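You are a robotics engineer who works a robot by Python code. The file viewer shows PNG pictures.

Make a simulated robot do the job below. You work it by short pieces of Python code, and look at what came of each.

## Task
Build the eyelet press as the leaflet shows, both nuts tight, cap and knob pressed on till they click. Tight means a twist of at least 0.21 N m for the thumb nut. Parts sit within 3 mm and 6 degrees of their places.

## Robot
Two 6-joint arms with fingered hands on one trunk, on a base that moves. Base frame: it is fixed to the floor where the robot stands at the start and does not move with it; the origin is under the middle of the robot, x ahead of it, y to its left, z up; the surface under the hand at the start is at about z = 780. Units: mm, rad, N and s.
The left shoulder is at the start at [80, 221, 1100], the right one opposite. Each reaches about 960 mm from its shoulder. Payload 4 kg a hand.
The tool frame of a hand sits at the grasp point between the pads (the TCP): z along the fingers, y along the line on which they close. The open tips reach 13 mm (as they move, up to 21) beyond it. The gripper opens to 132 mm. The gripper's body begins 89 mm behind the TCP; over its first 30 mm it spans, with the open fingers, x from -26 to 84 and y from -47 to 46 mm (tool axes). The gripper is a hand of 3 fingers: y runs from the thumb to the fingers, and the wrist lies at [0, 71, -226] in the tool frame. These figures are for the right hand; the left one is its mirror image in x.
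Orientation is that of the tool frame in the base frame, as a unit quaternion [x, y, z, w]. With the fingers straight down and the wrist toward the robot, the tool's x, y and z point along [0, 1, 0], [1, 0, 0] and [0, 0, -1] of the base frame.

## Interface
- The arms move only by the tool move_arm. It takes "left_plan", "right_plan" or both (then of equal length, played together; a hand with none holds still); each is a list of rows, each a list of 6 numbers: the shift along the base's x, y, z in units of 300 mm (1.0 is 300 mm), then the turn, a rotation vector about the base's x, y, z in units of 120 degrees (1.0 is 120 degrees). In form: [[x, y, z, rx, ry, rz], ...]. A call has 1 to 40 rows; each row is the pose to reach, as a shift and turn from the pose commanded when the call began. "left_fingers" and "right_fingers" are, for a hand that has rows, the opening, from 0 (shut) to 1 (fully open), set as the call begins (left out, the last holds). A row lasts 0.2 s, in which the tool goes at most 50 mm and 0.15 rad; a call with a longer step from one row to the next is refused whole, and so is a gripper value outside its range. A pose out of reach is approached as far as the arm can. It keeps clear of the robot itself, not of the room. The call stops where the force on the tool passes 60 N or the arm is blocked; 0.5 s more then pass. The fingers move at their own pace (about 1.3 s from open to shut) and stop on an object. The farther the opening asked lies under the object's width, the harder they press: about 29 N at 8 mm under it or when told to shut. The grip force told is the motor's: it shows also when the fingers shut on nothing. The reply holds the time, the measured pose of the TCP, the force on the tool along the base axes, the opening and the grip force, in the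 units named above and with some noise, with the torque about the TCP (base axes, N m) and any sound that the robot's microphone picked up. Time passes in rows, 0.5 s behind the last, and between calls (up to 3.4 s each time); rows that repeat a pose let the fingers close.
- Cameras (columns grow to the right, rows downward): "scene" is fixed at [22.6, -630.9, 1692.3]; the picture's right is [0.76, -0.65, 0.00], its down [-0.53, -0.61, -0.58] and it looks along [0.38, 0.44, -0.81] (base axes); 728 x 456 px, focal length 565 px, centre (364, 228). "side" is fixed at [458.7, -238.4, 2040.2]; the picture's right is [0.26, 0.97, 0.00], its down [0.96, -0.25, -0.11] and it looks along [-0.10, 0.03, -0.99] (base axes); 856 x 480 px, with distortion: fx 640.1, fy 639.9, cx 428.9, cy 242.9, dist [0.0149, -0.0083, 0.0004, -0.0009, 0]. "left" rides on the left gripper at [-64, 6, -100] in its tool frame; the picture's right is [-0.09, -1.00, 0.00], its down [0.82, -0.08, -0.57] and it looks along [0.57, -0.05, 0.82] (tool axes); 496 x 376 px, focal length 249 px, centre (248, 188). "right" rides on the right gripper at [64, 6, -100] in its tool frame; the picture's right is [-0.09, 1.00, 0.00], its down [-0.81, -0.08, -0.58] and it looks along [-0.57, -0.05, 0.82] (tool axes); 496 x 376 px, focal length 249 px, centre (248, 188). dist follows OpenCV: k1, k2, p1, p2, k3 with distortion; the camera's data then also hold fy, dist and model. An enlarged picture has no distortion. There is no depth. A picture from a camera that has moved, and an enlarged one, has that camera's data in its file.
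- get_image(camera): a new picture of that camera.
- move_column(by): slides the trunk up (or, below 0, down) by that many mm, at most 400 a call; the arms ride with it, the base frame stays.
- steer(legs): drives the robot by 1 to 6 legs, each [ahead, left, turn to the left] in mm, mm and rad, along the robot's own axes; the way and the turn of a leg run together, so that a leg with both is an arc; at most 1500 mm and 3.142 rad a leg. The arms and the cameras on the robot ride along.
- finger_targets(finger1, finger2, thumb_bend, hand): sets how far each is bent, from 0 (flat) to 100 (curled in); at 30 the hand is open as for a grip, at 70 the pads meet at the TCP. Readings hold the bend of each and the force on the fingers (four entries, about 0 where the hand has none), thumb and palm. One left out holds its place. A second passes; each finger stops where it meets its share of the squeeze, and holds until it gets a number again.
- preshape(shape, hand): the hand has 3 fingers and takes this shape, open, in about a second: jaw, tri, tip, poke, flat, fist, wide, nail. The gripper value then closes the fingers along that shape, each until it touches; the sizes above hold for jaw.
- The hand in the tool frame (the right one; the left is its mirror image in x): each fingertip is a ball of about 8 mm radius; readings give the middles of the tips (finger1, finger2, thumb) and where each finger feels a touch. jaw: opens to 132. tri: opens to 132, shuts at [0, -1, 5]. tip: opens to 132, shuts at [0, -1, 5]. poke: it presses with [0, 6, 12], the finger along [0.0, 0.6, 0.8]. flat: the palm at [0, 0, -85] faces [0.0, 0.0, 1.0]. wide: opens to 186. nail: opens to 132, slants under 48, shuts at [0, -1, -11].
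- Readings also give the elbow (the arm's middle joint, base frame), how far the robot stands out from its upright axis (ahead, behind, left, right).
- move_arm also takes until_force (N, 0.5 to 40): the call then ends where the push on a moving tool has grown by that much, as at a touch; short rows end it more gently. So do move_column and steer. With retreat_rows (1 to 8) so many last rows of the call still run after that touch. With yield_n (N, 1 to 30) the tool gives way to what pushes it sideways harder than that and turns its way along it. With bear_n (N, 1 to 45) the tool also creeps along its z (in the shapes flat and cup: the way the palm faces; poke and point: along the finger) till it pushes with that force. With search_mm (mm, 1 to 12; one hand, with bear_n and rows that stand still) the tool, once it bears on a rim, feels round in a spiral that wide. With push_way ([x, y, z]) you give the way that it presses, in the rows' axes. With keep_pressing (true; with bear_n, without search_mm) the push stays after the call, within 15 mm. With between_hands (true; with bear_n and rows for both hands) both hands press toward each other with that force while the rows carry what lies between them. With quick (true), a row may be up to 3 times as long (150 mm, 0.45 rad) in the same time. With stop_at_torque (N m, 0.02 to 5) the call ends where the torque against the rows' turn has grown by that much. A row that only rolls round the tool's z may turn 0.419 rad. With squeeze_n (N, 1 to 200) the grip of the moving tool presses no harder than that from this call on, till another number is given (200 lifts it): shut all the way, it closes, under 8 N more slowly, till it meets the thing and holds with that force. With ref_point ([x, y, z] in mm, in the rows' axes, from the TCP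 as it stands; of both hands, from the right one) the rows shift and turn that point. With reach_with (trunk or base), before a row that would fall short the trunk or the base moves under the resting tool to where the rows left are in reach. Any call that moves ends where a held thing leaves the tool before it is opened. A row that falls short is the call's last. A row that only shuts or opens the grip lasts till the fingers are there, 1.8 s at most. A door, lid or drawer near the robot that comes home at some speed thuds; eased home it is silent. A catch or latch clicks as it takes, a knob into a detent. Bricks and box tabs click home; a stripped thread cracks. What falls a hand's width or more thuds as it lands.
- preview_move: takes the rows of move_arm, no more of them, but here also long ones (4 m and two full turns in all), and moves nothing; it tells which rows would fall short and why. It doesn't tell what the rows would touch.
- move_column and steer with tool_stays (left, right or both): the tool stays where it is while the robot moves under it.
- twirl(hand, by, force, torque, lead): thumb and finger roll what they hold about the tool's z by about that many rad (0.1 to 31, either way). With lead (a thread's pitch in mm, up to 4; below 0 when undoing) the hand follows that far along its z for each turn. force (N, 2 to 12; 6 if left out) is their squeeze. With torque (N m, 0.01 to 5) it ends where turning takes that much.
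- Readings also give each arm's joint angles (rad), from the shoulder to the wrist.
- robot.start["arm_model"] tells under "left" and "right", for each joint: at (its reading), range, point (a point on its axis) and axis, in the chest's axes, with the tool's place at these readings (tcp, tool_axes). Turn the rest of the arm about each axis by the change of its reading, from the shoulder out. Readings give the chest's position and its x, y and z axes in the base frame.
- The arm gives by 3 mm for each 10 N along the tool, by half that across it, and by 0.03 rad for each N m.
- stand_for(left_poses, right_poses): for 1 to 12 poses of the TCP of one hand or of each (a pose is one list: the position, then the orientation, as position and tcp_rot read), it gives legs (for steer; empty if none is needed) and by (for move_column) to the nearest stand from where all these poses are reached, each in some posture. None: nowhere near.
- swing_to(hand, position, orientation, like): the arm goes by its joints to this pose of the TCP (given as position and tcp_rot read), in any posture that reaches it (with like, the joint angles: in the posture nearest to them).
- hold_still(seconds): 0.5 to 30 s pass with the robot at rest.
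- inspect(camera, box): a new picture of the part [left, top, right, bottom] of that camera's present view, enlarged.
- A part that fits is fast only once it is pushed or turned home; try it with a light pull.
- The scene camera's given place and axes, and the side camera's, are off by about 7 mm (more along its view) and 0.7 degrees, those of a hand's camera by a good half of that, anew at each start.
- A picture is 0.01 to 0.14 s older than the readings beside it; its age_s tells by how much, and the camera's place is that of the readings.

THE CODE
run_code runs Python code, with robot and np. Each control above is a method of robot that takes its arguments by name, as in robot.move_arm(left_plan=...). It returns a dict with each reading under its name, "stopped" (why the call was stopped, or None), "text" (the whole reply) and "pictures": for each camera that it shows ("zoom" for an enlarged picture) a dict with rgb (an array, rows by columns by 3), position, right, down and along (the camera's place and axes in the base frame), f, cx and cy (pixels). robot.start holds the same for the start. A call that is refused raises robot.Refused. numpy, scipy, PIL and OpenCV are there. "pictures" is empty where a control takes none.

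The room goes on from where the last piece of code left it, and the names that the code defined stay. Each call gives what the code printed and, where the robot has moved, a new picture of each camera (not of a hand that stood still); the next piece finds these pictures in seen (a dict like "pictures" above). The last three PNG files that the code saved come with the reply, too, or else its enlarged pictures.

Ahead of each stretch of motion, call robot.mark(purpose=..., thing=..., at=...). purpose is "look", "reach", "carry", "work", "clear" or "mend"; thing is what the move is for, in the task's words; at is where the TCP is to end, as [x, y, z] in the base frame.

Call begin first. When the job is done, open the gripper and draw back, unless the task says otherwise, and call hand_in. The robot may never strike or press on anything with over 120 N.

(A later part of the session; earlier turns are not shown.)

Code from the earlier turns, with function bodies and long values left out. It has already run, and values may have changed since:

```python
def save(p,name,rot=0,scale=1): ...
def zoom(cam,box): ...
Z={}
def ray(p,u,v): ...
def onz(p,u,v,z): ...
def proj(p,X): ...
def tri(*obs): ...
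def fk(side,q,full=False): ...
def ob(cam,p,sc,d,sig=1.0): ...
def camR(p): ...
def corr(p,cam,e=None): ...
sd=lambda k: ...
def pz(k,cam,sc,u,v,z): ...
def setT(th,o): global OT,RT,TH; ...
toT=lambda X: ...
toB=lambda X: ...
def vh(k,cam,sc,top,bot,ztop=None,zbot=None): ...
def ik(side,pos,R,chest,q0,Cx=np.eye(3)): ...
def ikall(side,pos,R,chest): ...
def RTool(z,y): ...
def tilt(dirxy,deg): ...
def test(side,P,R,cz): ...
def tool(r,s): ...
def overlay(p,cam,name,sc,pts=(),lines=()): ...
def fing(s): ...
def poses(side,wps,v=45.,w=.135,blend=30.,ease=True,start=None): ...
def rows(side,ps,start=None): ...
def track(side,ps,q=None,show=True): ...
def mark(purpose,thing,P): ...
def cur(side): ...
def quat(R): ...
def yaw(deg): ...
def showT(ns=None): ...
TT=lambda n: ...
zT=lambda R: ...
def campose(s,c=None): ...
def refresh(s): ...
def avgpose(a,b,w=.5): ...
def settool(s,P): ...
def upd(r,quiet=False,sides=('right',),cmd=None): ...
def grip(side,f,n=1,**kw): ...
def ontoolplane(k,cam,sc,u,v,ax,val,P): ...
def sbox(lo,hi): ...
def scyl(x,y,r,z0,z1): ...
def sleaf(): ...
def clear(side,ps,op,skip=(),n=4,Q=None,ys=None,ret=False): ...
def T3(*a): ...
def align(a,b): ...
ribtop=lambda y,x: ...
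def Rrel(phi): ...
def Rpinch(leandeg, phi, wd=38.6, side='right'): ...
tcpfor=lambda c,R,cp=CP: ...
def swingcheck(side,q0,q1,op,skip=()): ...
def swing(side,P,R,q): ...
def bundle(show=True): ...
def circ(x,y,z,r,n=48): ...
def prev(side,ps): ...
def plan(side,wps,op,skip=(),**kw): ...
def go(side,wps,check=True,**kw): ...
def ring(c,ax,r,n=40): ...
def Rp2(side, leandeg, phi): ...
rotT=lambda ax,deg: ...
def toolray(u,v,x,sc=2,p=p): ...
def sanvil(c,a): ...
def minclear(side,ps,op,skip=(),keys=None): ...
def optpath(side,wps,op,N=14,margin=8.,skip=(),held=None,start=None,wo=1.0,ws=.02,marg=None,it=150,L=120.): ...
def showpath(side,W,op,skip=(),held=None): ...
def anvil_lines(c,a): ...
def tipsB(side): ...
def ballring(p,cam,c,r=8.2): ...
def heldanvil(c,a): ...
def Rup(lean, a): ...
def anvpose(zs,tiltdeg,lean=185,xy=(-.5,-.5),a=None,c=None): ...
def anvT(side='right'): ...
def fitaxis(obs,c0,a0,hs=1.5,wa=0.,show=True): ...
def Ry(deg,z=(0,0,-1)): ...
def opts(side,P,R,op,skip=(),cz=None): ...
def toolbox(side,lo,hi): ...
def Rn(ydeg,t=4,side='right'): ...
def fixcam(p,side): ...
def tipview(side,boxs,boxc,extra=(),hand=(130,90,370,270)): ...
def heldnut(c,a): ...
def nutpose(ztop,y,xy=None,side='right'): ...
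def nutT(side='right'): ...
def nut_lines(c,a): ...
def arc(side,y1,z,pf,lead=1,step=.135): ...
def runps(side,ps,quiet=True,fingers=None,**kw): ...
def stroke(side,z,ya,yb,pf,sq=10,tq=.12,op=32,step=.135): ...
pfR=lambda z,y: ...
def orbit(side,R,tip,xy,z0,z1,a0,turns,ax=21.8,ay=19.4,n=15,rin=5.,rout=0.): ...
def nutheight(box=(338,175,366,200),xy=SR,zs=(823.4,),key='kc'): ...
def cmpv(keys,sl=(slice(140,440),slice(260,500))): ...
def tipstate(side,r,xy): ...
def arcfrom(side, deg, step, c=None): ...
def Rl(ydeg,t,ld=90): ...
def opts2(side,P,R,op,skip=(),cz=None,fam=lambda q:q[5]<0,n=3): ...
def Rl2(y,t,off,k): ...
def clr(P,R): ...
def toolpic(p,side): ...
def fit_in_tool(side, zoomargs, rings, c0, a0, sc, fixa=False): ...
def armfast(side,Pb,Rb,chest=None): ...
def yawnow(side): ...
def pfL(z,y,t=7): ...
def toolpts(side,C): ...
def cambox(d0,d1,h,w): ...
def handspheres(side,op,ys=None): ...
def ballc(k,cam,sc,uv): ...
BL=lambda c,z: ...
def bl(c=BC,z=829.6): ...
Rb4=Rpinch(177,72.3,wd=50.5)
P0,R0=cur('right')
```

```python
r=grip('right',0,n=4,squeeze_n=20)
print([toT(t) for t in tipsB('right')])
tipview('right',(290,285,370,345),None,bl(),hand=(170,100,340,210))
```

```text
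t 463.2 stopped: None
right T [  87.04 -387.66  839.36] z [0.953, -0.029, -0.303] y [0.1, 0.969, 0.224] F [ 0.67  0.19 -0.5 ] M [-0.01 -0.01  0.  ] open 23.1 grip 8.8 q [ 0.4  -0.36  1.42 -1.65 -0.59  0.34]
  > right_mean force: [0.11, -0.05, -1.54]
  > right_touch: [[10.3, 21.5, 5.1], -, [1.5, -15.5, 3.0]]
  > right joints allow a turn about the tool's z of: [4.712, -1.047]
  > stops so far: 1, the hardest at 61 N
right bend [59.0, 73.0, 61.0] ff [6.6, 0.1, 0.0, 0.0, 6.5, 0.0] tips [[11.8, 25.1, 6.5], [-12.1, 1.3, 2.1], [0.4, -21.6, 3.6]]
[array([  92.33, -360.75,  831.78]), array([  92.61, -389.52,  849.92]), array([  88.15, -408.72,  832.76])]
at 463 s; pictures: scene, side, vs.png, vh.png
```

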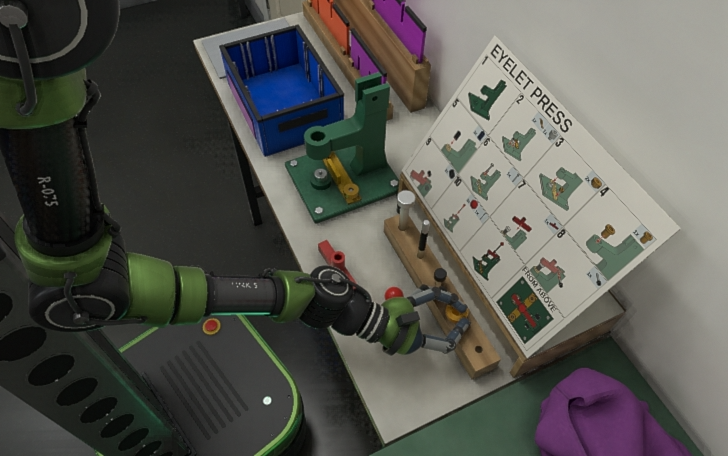

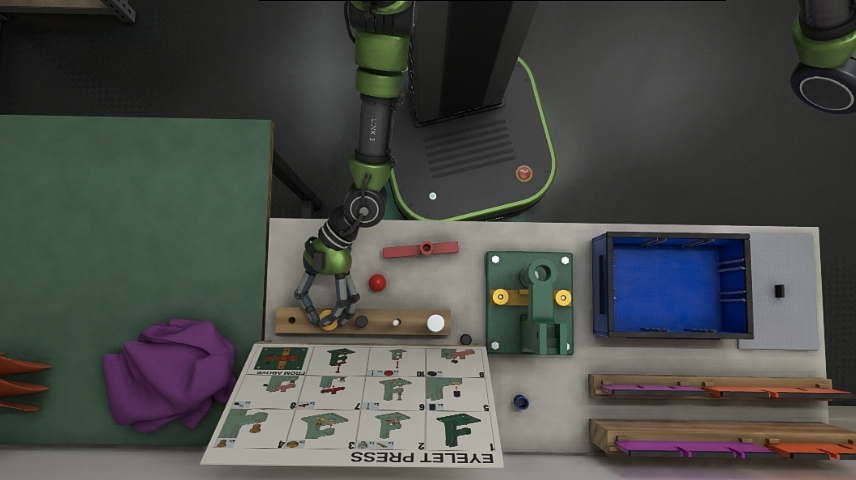

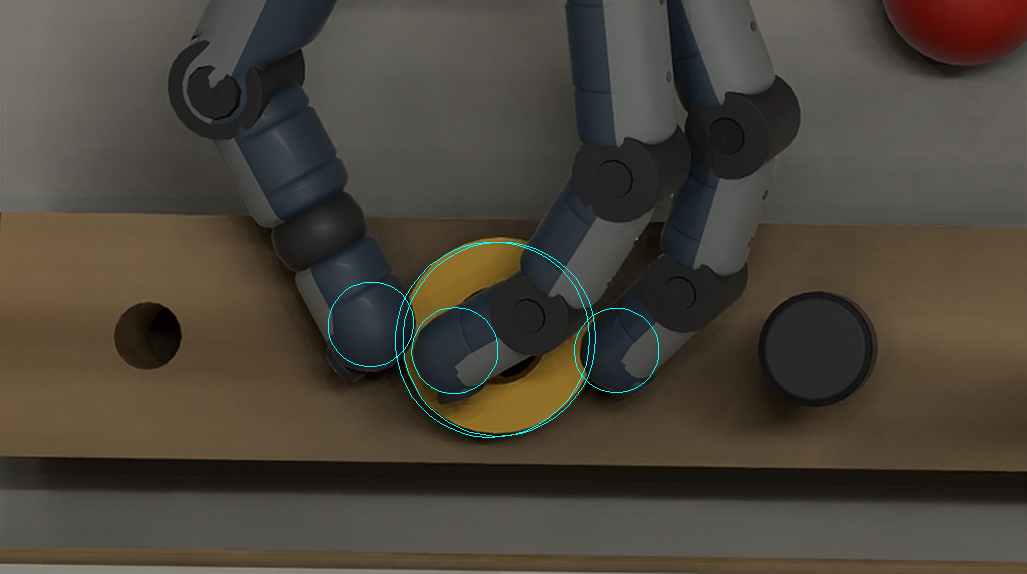

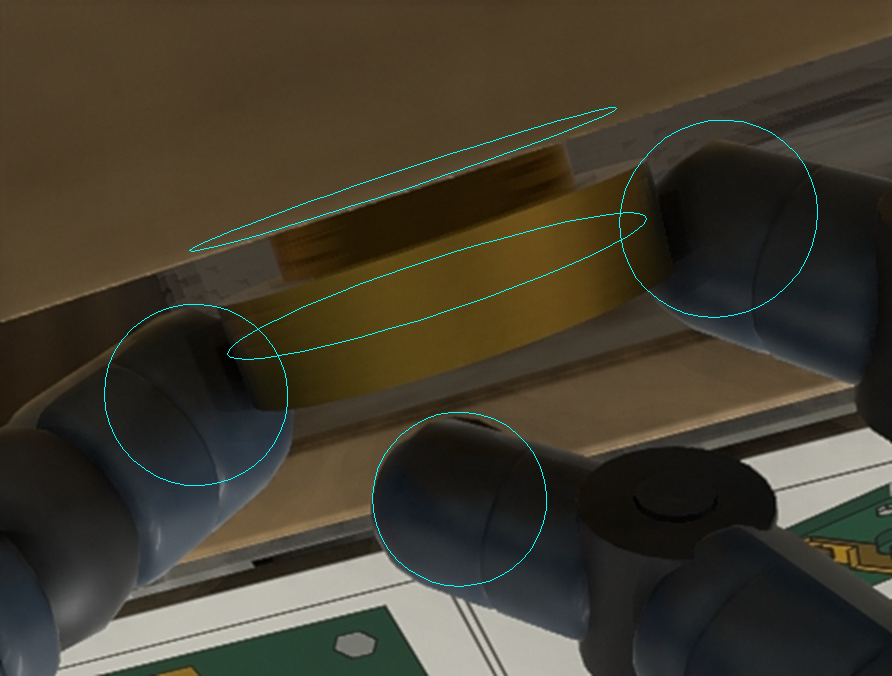

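```python
P0,R0=cur('right')
r=go('right',[(P0+[0.2,0.0,16],R0)],v=3,w=0.015,blend=1,ease=False,hold=2,fingers=0,squeeze_n=25,until_force=3.0)
fing('right'); print([toT(t) for t in tipsB('right')])
tipview('right',(290,285,370,345),None,bl(),hand=(170,100,340,210))
```

```text
t 465.5 stopped: stopped in row 8 (right hand): the held thing left the tool; the commanded pose is now the measured one
right T [  87.71 -386.61  856.15] z [0.953, -0.029, -0.302] y [0.1, 0.969, 0.224] F [-0.15  0.17  1.2 ] M [ 0.02  0.01 -0.03] open 2.1 grip 0.1 q [ 0.4  -0.39  1.49 -1.58 -0.58  0.25]
  > right_mean force: [-0.33, -0.32, -0.6]
  > right joints allow a turn about the tool's z of: [4.712, -1.047]
  > stops so far: 1, the hardest at 61 N
  > stopped in row 8 (right hand): the held thing left the tool; the commanded pose is now the measured one
right bend [69.0, 72.0, 68.0] ff [0.0, 0.0, 0.1, 0.0, 0.1, 0.0] tips [[11.9, 8.7, 4.7], [-12.1, 2.7, 5.2], [-0.4, -12.9, 4.3]]
[array([  89.65, -375.41,  845.66]), array([  96.4, -387.1,  866.4]), array([  90.63, -399.34,  852.33])]
at 465 s; pictures: scene, right, side, vs.png, vh.png
```

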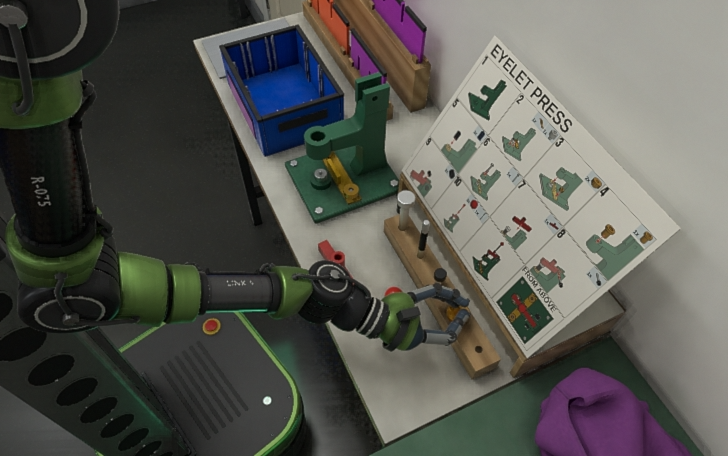

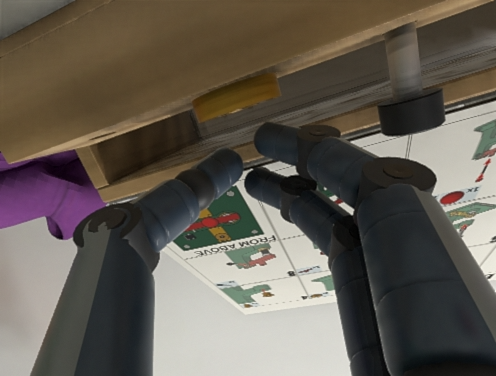

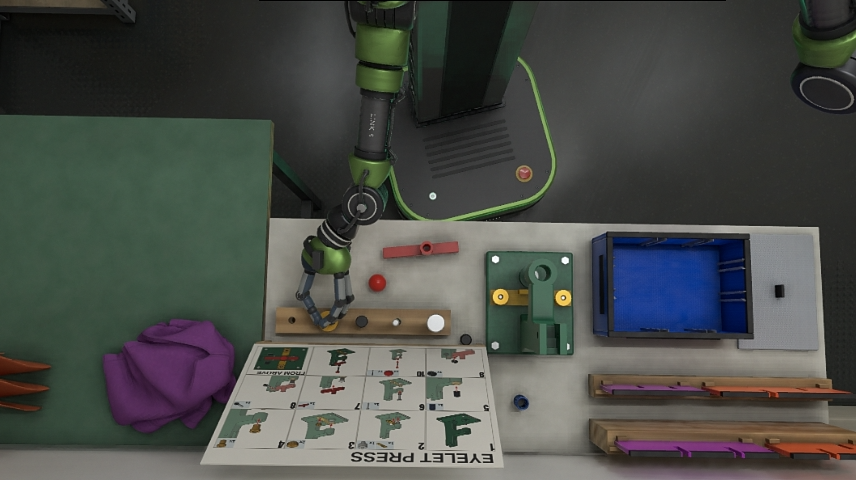

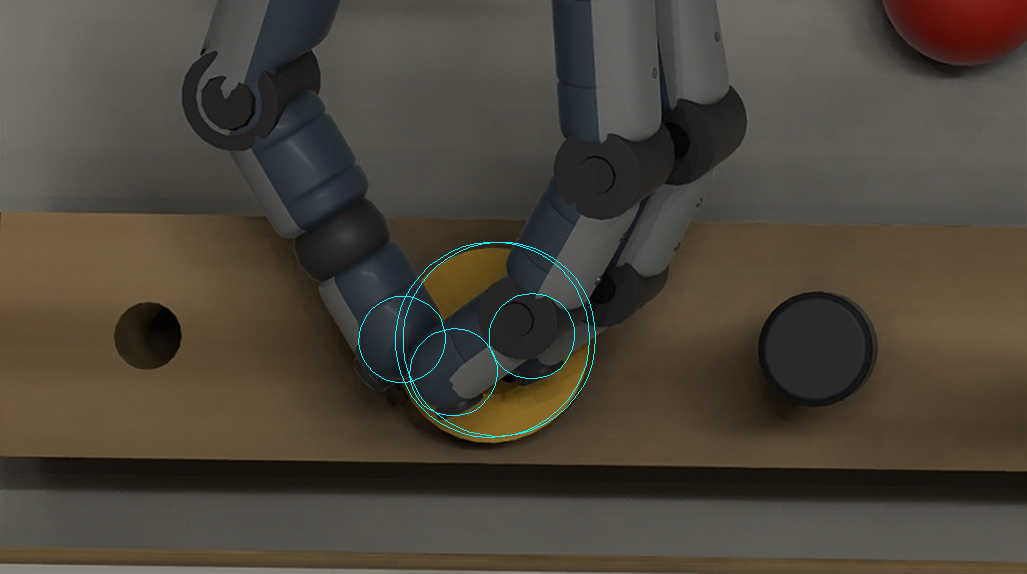

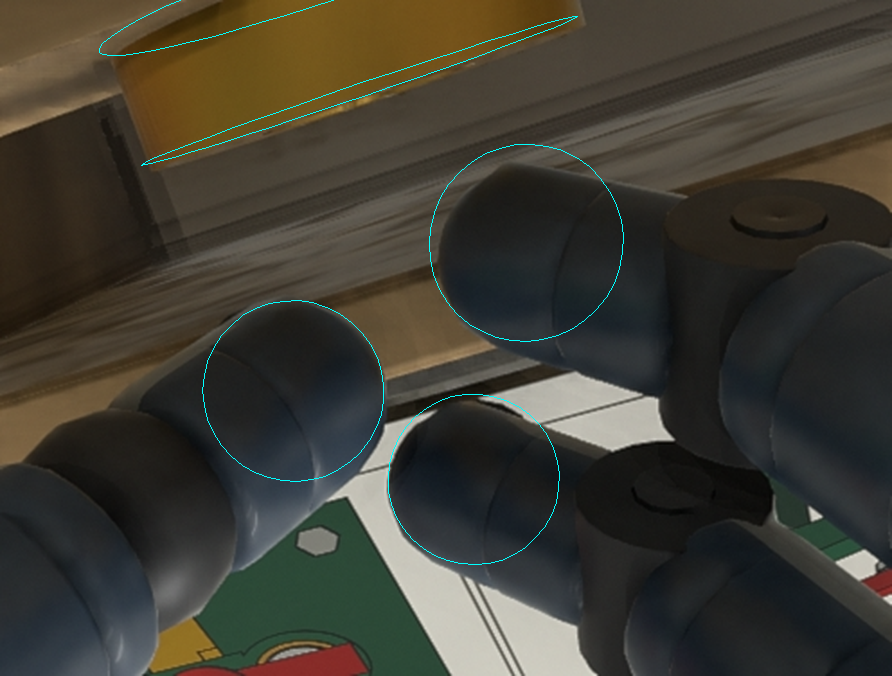

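```python
mark('mend','bush',[87.3,-386.3,834.5])
r=go('right',[(np.array([87.5,-386.2,850.]),Rb4),(np.array([87.5,-386.2,841.]),Rb4)],v=4,w=.02,blend=2,ease=False,fingers=41/132,quiet=True)
r=go('right',[(np.array([87.5,-386.2,834.5]),Rb4)],v=3,w=.02,blend=1,ease=False,until_force=3.0)
fing('right'); print([toT(t) for t in tipsB('right')])
BC=np.array([91.0,-385.3])
tipview('right',(290,285,370,345),None,bl(BC),hand=(170,100,340,210))
```

```text
t 468.4 stopped: stopped in row 3 (right hand): the force on the tool changed by as much as was asked; the commanded pose now lies on the row's line, as far along as the tool got
right T [  87.33 -387.27  835.86] z [0.953, -0.03, -0.302] y [0.101, 0.97, 0.222] F [ 0.08 -0.29  0.9 ] M [-0.05 -0.01 -0.02] open 41.1 grip 0.0 q [ 0.4  -0.36  1.41 -1.66 -0.59  0.36]
  > right_touch: [-, -, [6.3, -31.8, 10.9]]
  > right joints allow a turn about the tool's z of: [4.712, -1.047]
  > stops so far: 1, the hardest at 61 N
  > stopped in row 3 (right hand): the force on the tool changed by as much as was asked; the commanded pose now lies on the row's line, as far along as the tool got
right bend [58.0, 58.0, 57.0] ff [0.0, 0.0, 0.1, 0.0, 1.3, 0.0] tips [[11.5, 28.3, 6.0], [-11.9, 28.0, 4.7], [-0.2, -30.0, 4.3]]
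[array([  92.61, -357.22,  829.67]), array([  98.04, -363.14,  851.69]), array([  88.45, -416.54,  828.08])]
at 468 s; pictures: scene, right, side, vs.png, vh.png
```

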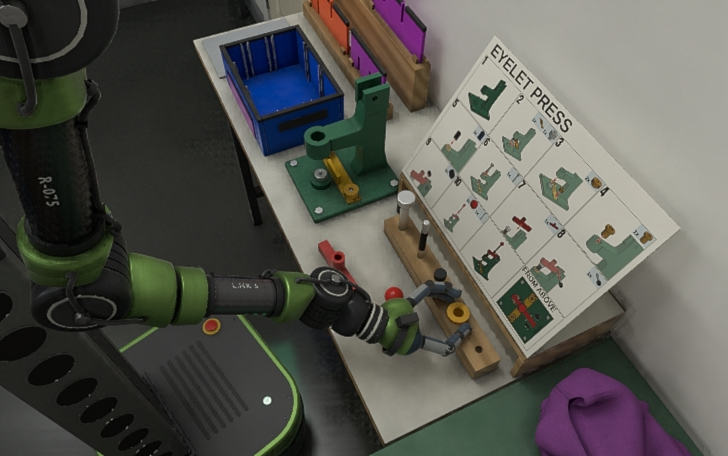

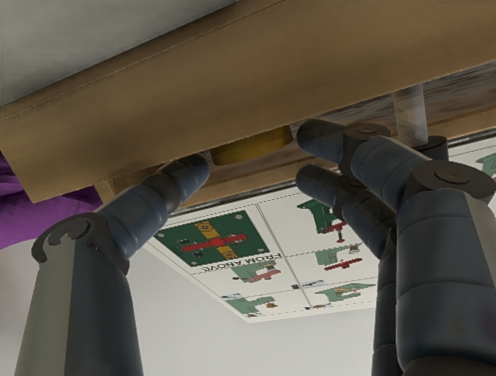

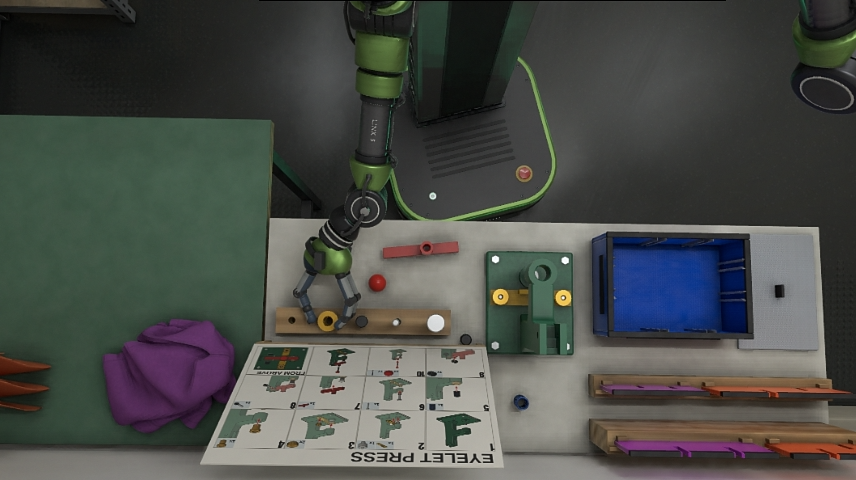

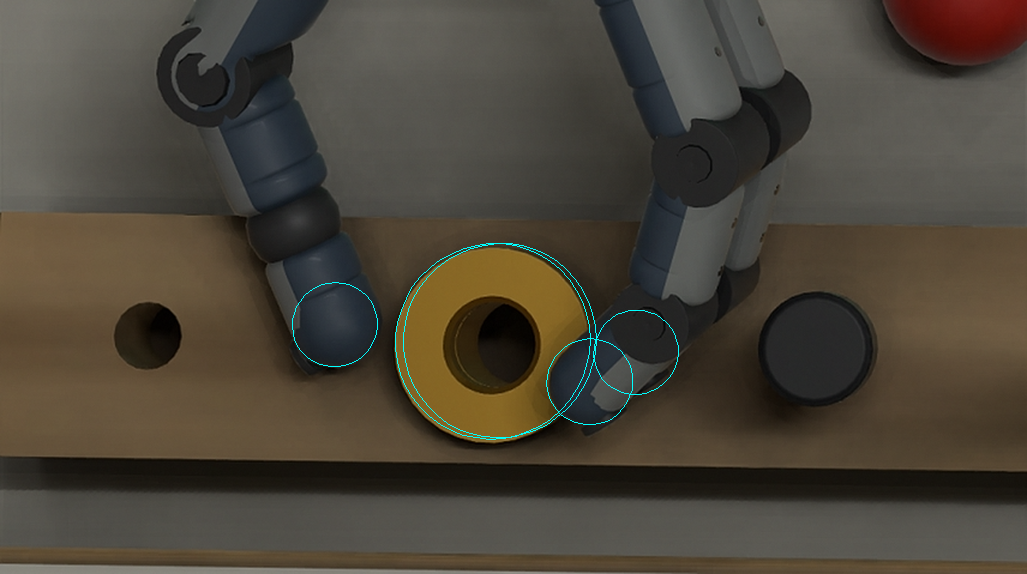

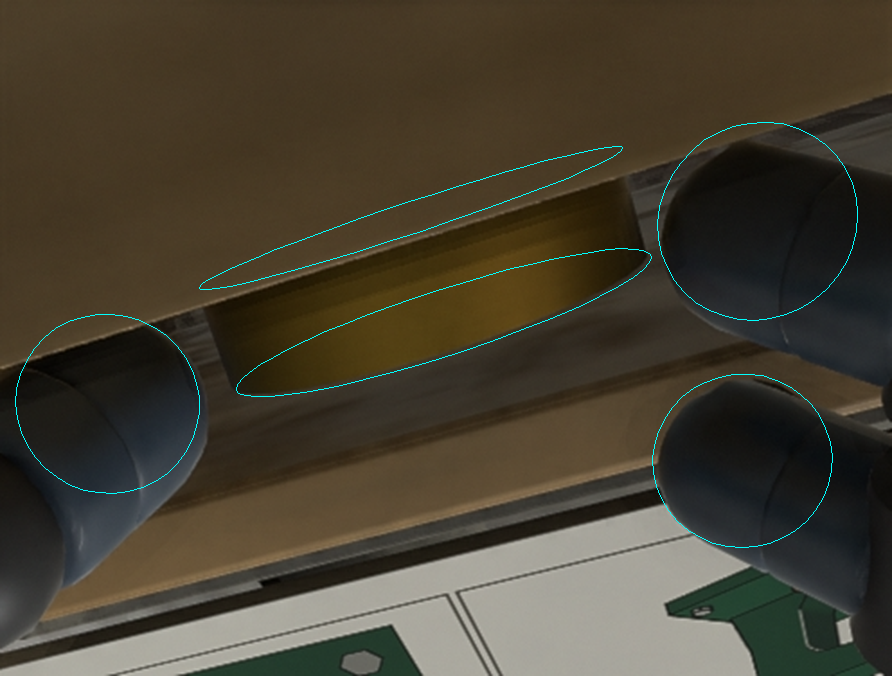

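```python
P0,R0=cur('right')
r=go('right',[(P0+[0.4,-0.3,-4.5],R0)],v=2.3,w=.02,blend=1,ease=False,quiet=True)
P0,R0=cur('right')
r=go('right',[(P0+[0.2,0.0,-2.5],R0)],v=0.8,w=.02,blend=1,ease=False,fingers=0,hold=4,squeeze_n=20)
fing('right'); print([toT(t) for t in tipsB('right')])
tipview('right',(290,285,370,345),None,bl(BC),hand=(170,100,340,210))
```

```text
t 471.4 stopped: None
right T [  88.91 -388.77  834.11] z [0.955, -0.031, -0.296] y [0.101, 0.969, 0.226] F [ 0.04 -5.8   7.8 ] M [-0.   -0.02  0.04] open 23.0 grip 20.2 q [ 0.4  -0.35  1.38 -1.69 -0.59  0.39]
  > right_mean force: [-1.69, -3.58, 9.19]
  > right_touch: [[10.7, 23.1, 6.4], -, [1.8, -15.3, 3.1]]
  > right joints allow a turn about the tool's z of: [4.538, -1.047]
  > stops so far: 1, the hardest at 61 N
right bend [58.0, 77.0, 62.0] ff [12.7, 0.1, 0.0, 0.0, 20.1, 0.0] tips [[12.1, 27.2, 4.7], [-12.3, -7.6, -2.2], [0.4, -19.6, 2.0]]
[array([  91.82, -358.83,  826.5 ]), array([  88.6 , -398.25,  843.5 ]), array([  87.83, -406.96,  827.8 ])]
at 471 s; pictures: scene, right, side, vs.png, vh.png
```

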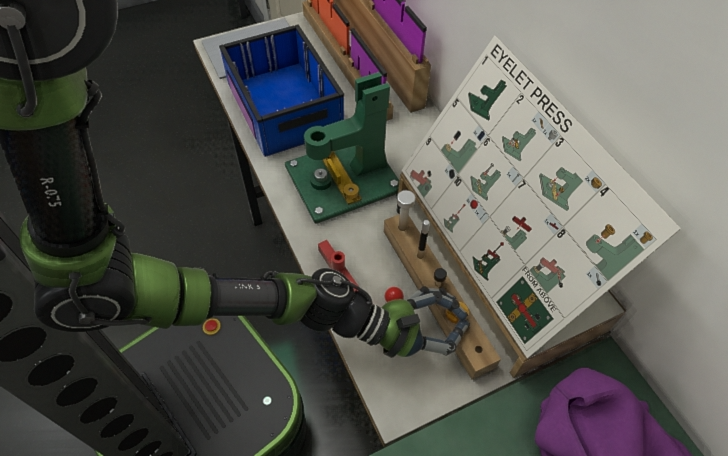

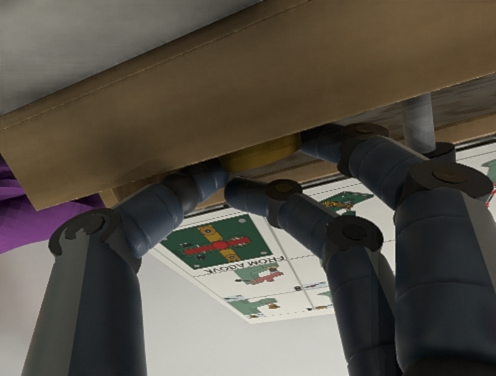

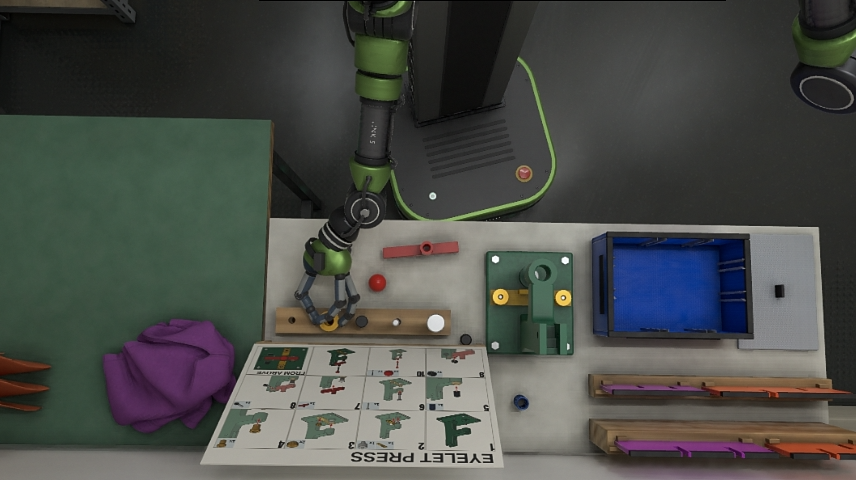

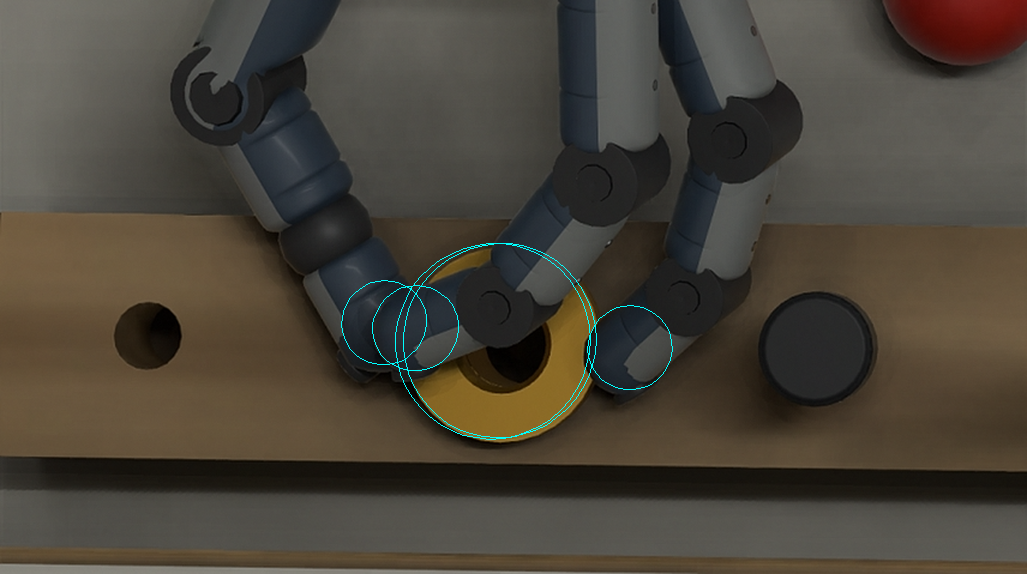

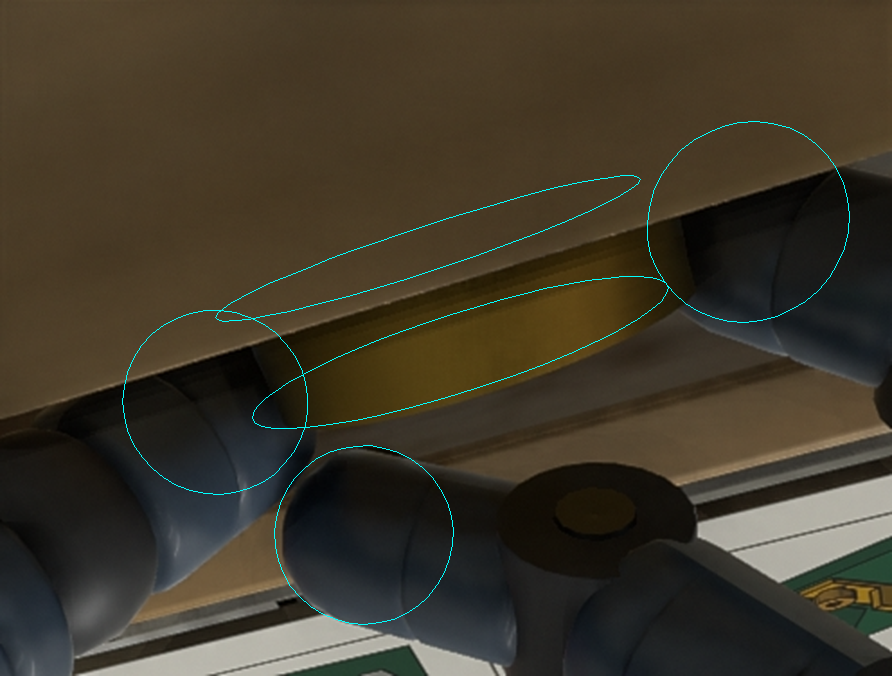

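```python
P0,R0=cur('right'); print(P0)
mark('carry','bush',P0+[0,0,60])
r=go('right',[(P0+[-1.0,-0.8,5.0],R0),(P0+[-1.0,-0.8,8.5],R0)],v=1.7,w=0.015,blend=1,ease=False,hold=3)
fing('right'); print([toT(t) for t in tipsB('right')])
def fl(dz): return bl(BC,829.6+dz)
tipview('right',(290,285,370,345),None,fl(4.5),hand=(170,100,340,210)); ZH=[Z['vh']]
```

```text
[  88.01 -387.98  833.11]
t 473.4 stopped: None
right T [  86.9  -388.24  836.4 ] z [0.952, -0.031, -0.304] y [0.103, 0.97, 0.222] F [-0.79 -3.54 -3.4 ] M [-0.05 -0.   -0.03] open 22.8 grip 19.8 q [ 0.41 -0.36  1.41 -1.66 -0.59  0.35]
  > right_mean force: [-0.81, -3.07, -2.2]
  > right_touch: [[10.0, 23.4, 5.1], -, [2.8, -13.5, 2.8]]
  > right joints allow a turn about the tool's z of: [4.712, -1.047]
  > stops so far: 1, the hardest at 61 N
right bend [58.0, 77.0, 62.0] ff [12.5, 0.0, 0.1, 0.0, 15.2, 0.0] tips [[12.3, 28.1, 4.3], [-12.3, -7.6, -2.2], [0.4, -19.6, 2.0]]
[array([  90.33, -358.14,  829.95]), array([  87.57, -398.53,  846.77]), array([  86.68, -407.21,  831.06])]
at 473 s; pictures: scene, right, side, vs.png, vh.png
```

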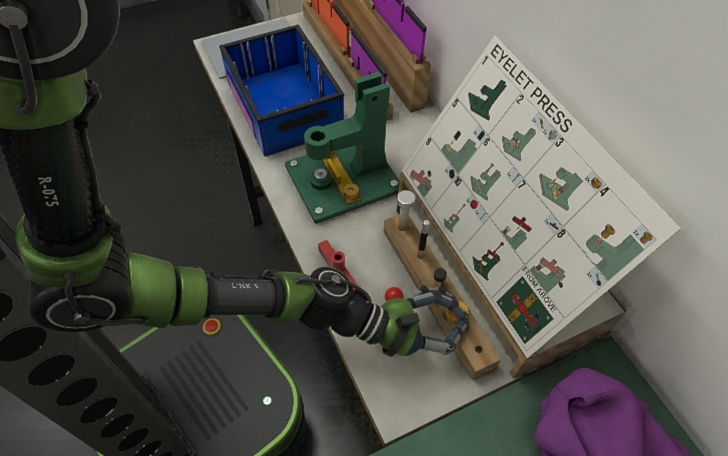

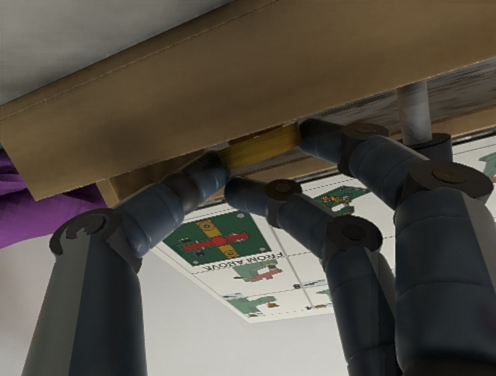

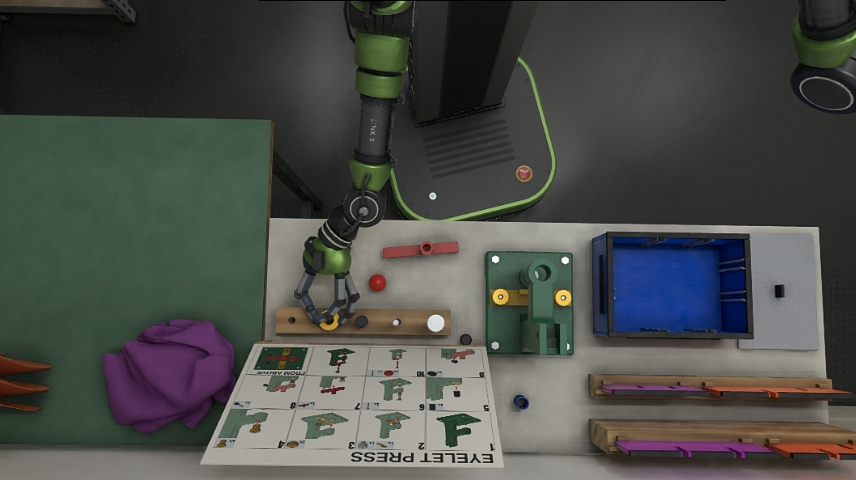

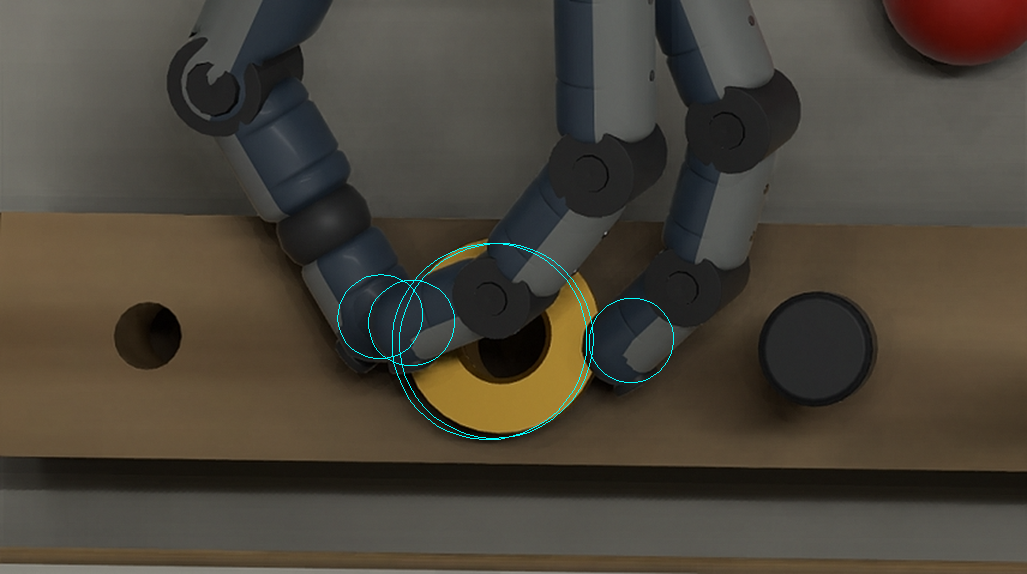

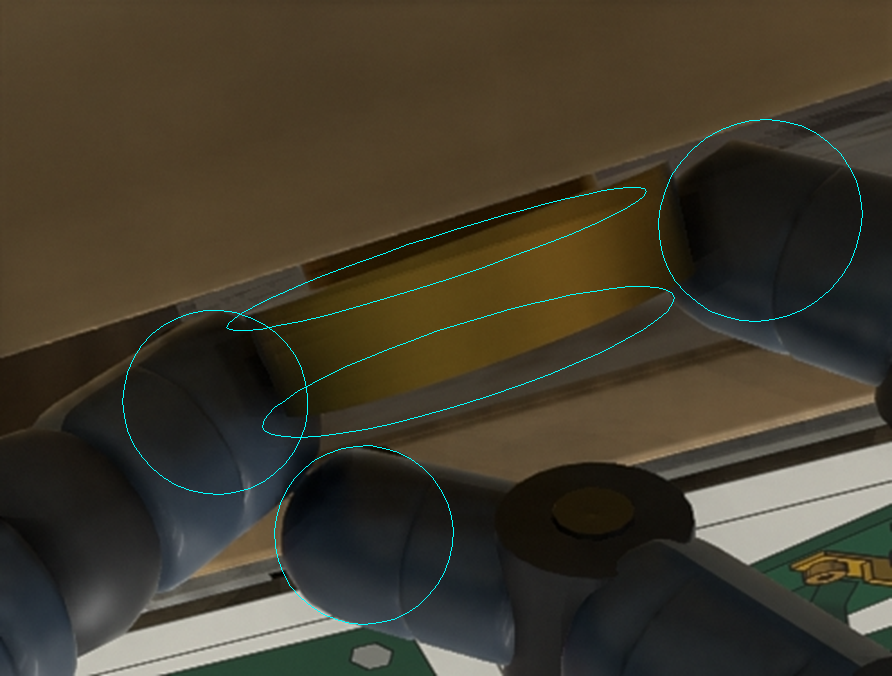

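```python
P0,R0=cur('right'); print(P0)
r=go('right',[(P0+[0.0,-2.0,0.3],R0),(P0+[0.2,-2.4,5.5],R0)],v=1.7,w=0.015,blend=0.5,ease=False,hold=3)
fing('right'); print([toT(t) for t in tipsB('right')])
tipview('right',(290,285,370,345),None,fl(8),hand=(170,100,340,210)); ZH.append(Z['vh'])
```

```text
[  86.9  -388.24  836.4 ]
t 475.1 stopped: None
right T [  86.91 -389.41  843.64] z [0.953, -0.029, -0.303] y [0.1, 0.97, 0.223] F [-0.96 -0.27 -1.7 ] M [ 0.   -0.01 -0.01] open 21.4 grip 9.1 q [ 0.41 -0.37  1.44 -1.64 -0.57  0.32]
  > right_mean force: [-0.11, -0.05, -1.35]
  > right_touch: [[9.6, 20.9, 5.5], -, [2.4, -15.8, 3.6]]
  > right joints allow a turn about the tool's z of: [4.712, -1.047]
  > stops so far: 1, the hardest at 61 N
right bend [59.0, 74.0, 62.0] ff [6.2, 0.1, 0.0, 0.0, 6.2, 0.1] tips [[11.0, 27.8, 5.4], [-12.0, -0.5, 2.5], [0.4, -20.6, 4.5]]
[array([  91.84, -360.75,  836.87]), array([  92.82, -393.69,  852.76]), array([  89.11, -410.23,  836.19])]
at 475 s; pictures: scene, right, side, vs.png, vh.png
```

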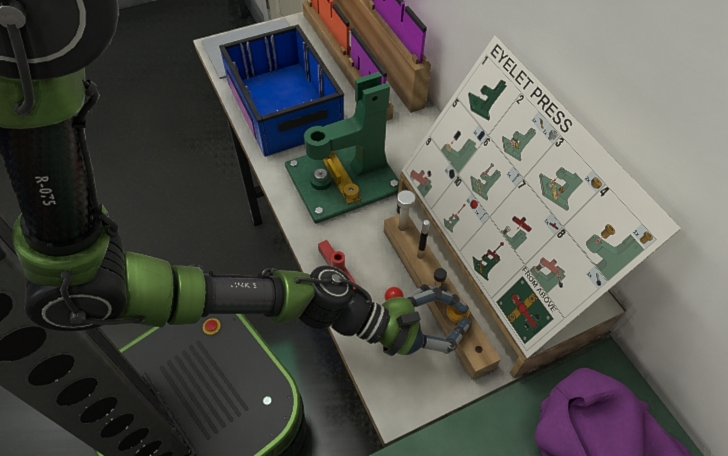

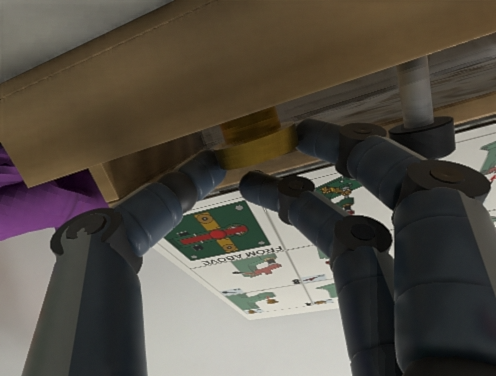

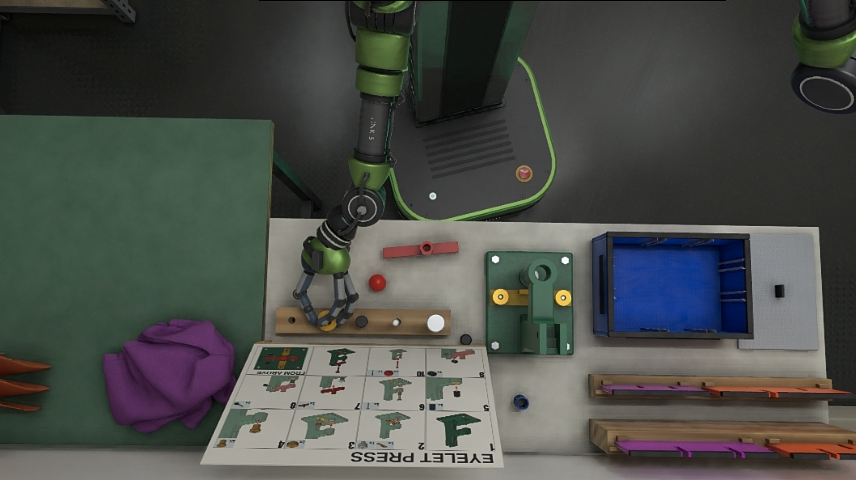

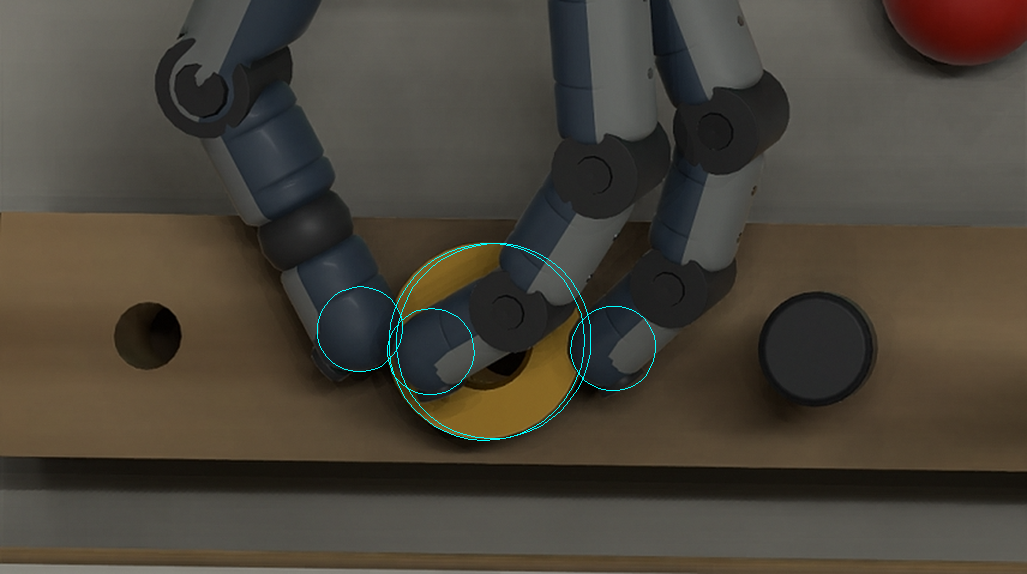

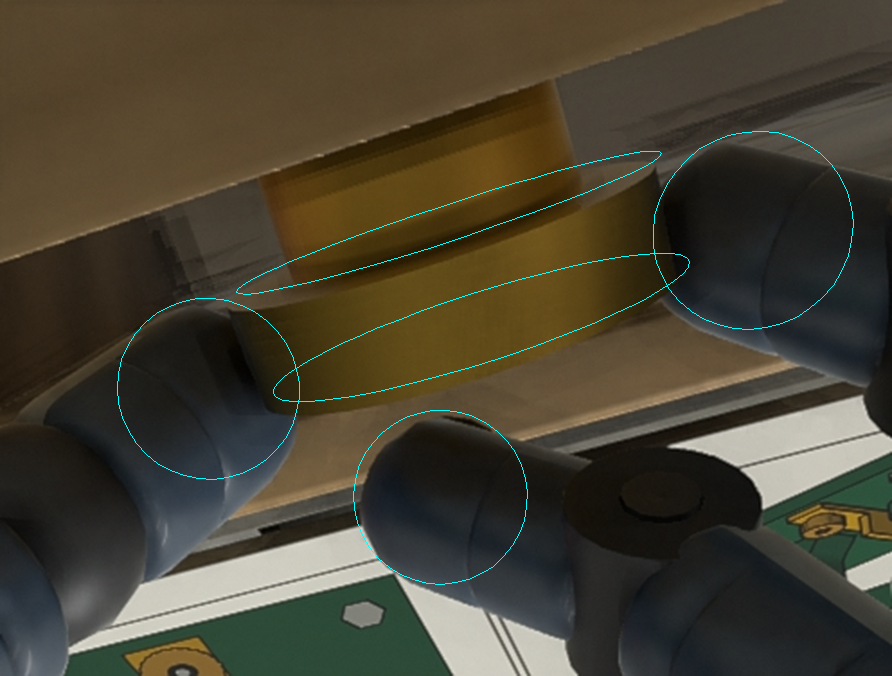

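```python
P0,R0=cur('right'); print(P0)
r=go('right',[(P0+[0.0,0.0,7.0],R0)],v=2.4,w=0.015,blend=0.5,ease=False,hold=2)
fing('right'); print([toT(t) for t in tipsB('right')])
tipview('right',(290,285,370,345),None,fl(17),hand=(170,100,340,210)); ZH.append(Z['vh'])
```

```text
[  87.03 -390.21  842.51]
t 476.7 stopped: None
right T [  85.75 -390.29  849.9 ] z [0.953, -0.028, -0.303] y [0.099, 0.97, 0.224] F [ 0.56 -0.16 -1.3 ] M [-0.04 -0.    0.  ] open 21.3 grip 19.9 q [ 0.42 -0.39  1.47 -1.61 -0.57  0.28]
  > right_mean force: [0.03, -0.1, -1.5]
  > right_touch: [[9.7, 23.0, 4.9], -, [0.9, -13.1, 3.0]]
  > right joints allow a turn about the tool's z of: [4.712, -1.047]
  > stops so far: 1, the hardest at 61 N
right bend [58.0, 77.0, 63.0] ff [14.2, 0.0, 0.1, 0.0, 14.4, 0.0] tips [[11.1, 28.1, 4.9], [-12.6, -6.8, -1.6], [-0.4, -17.7, 2.2]]
[array([  90.89, -360.44,  844.15]), array([  88.  , -399.85,  860.29]), array([  87.01, -407.56,  845.4 ])]
at 477 s; pictures: scene, right, side, vs.png, vh.png
```

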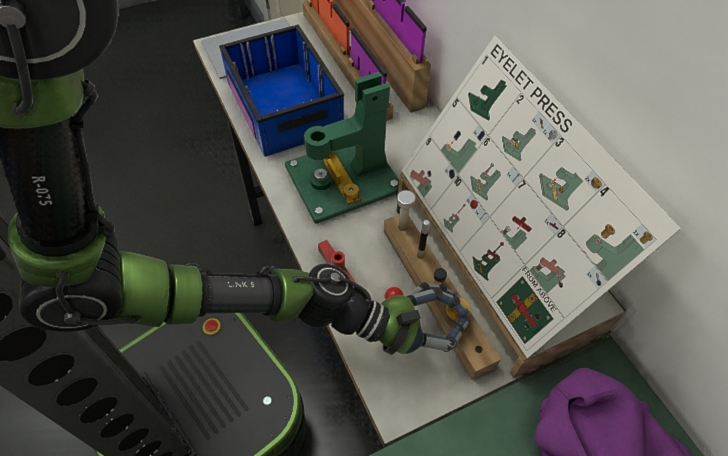

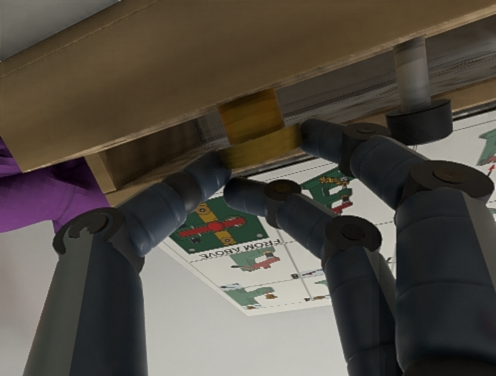

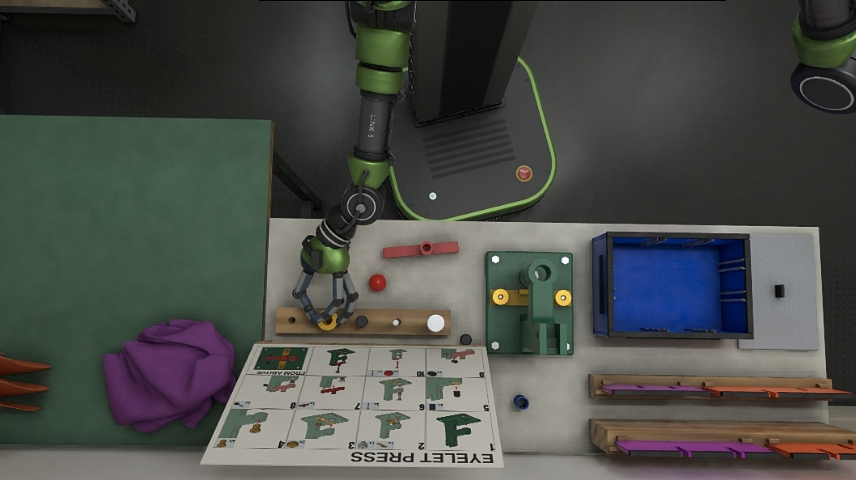

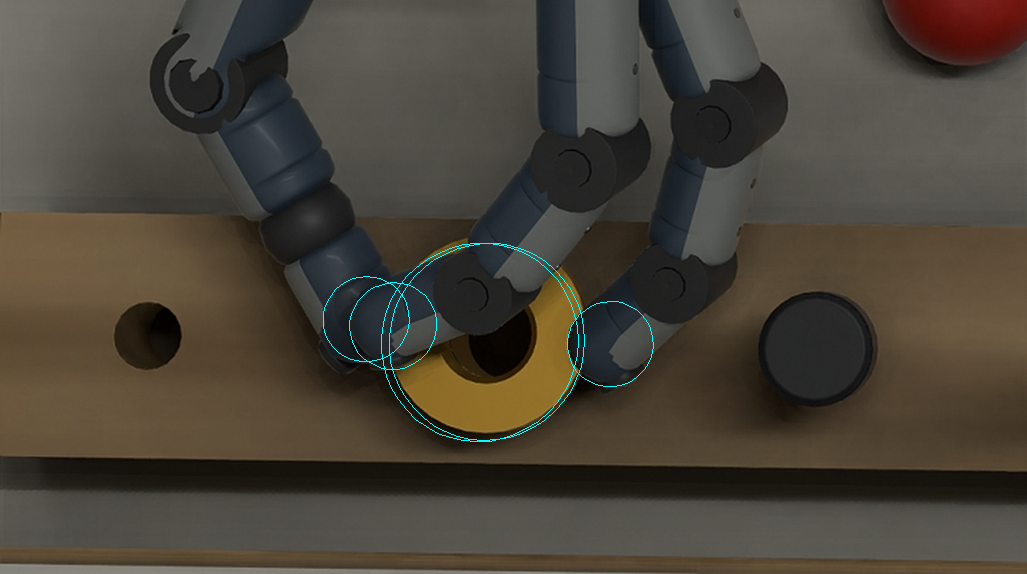

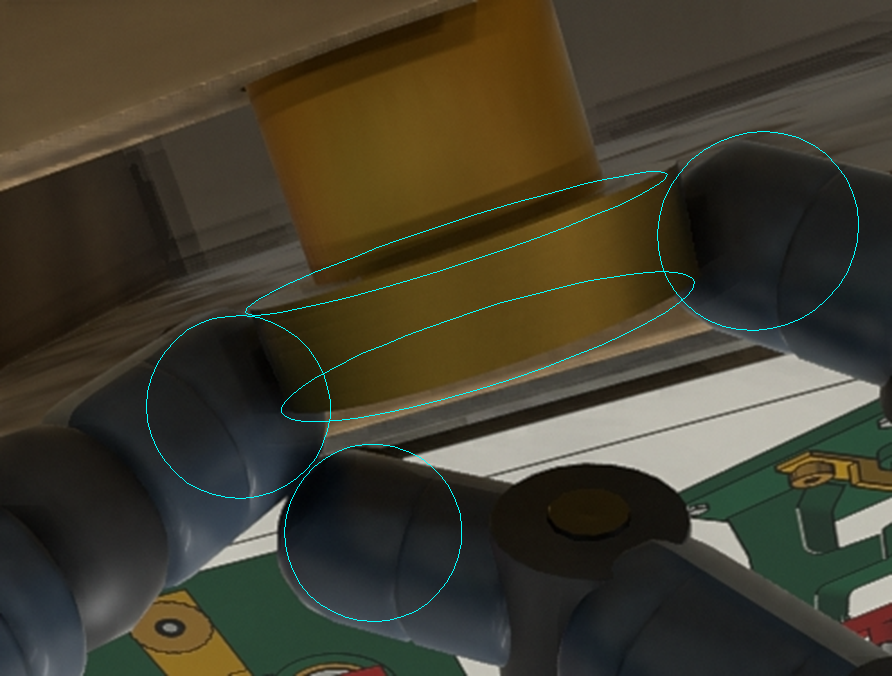

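```python
P0,R0=cur('right'); print(P0)
r=go('right',[(P0+[0.3,0.0,8.0],R0)],v=2.7,w=0.015,blend=0.5,ease=False,hold=1,squeeze_n=14)
fing('right'); print([toT(t) for t in tipsB('right')])
tipview('right',(290,285,370,345),None,fl(25),hand=(170,100,340,210)); ZH.append(Z['vh'])
```

```text
[  86.58 -390.24  849.65]
t 477.8 stopped: None
right T [  86.56 -390.12  858.17] z [0.952, -0.029, -0.304] y [0.1, 0.97, 0.223] F [-1.17  0.09 -1.  ] M [ 0.03 -0.02  0.01] open 20.1 grip 14.4 q [ 0.41 -0.4   1.51 -1.57 -0.57  0.24]
  > right_touch: [[9.9, 22.1, 4.9], -, [1.9, -13.3, 3.1]]
  > right joints allow a turn about the tool's z of: [4.712, -1.047]
  > stops so far: 1, the hardest at 61 N
right bend [58.0, 76.0, 63.0] ff [9.9, 0.1, 0.0, 0.1, 9.7, 0.0] tips [[11.1, 28.1, 4.9], [-11.5, -5.1, -0.1], [-0.2, -19.2, 2.9]]
[array([  91.07, -360.4 ,  852.32]), array([  89.47, -397.93,  867.38]), array([  87.66, -408.95,  852.85])]
at 478 s; pictures: scene, right, side, vs.png, vh.png
```

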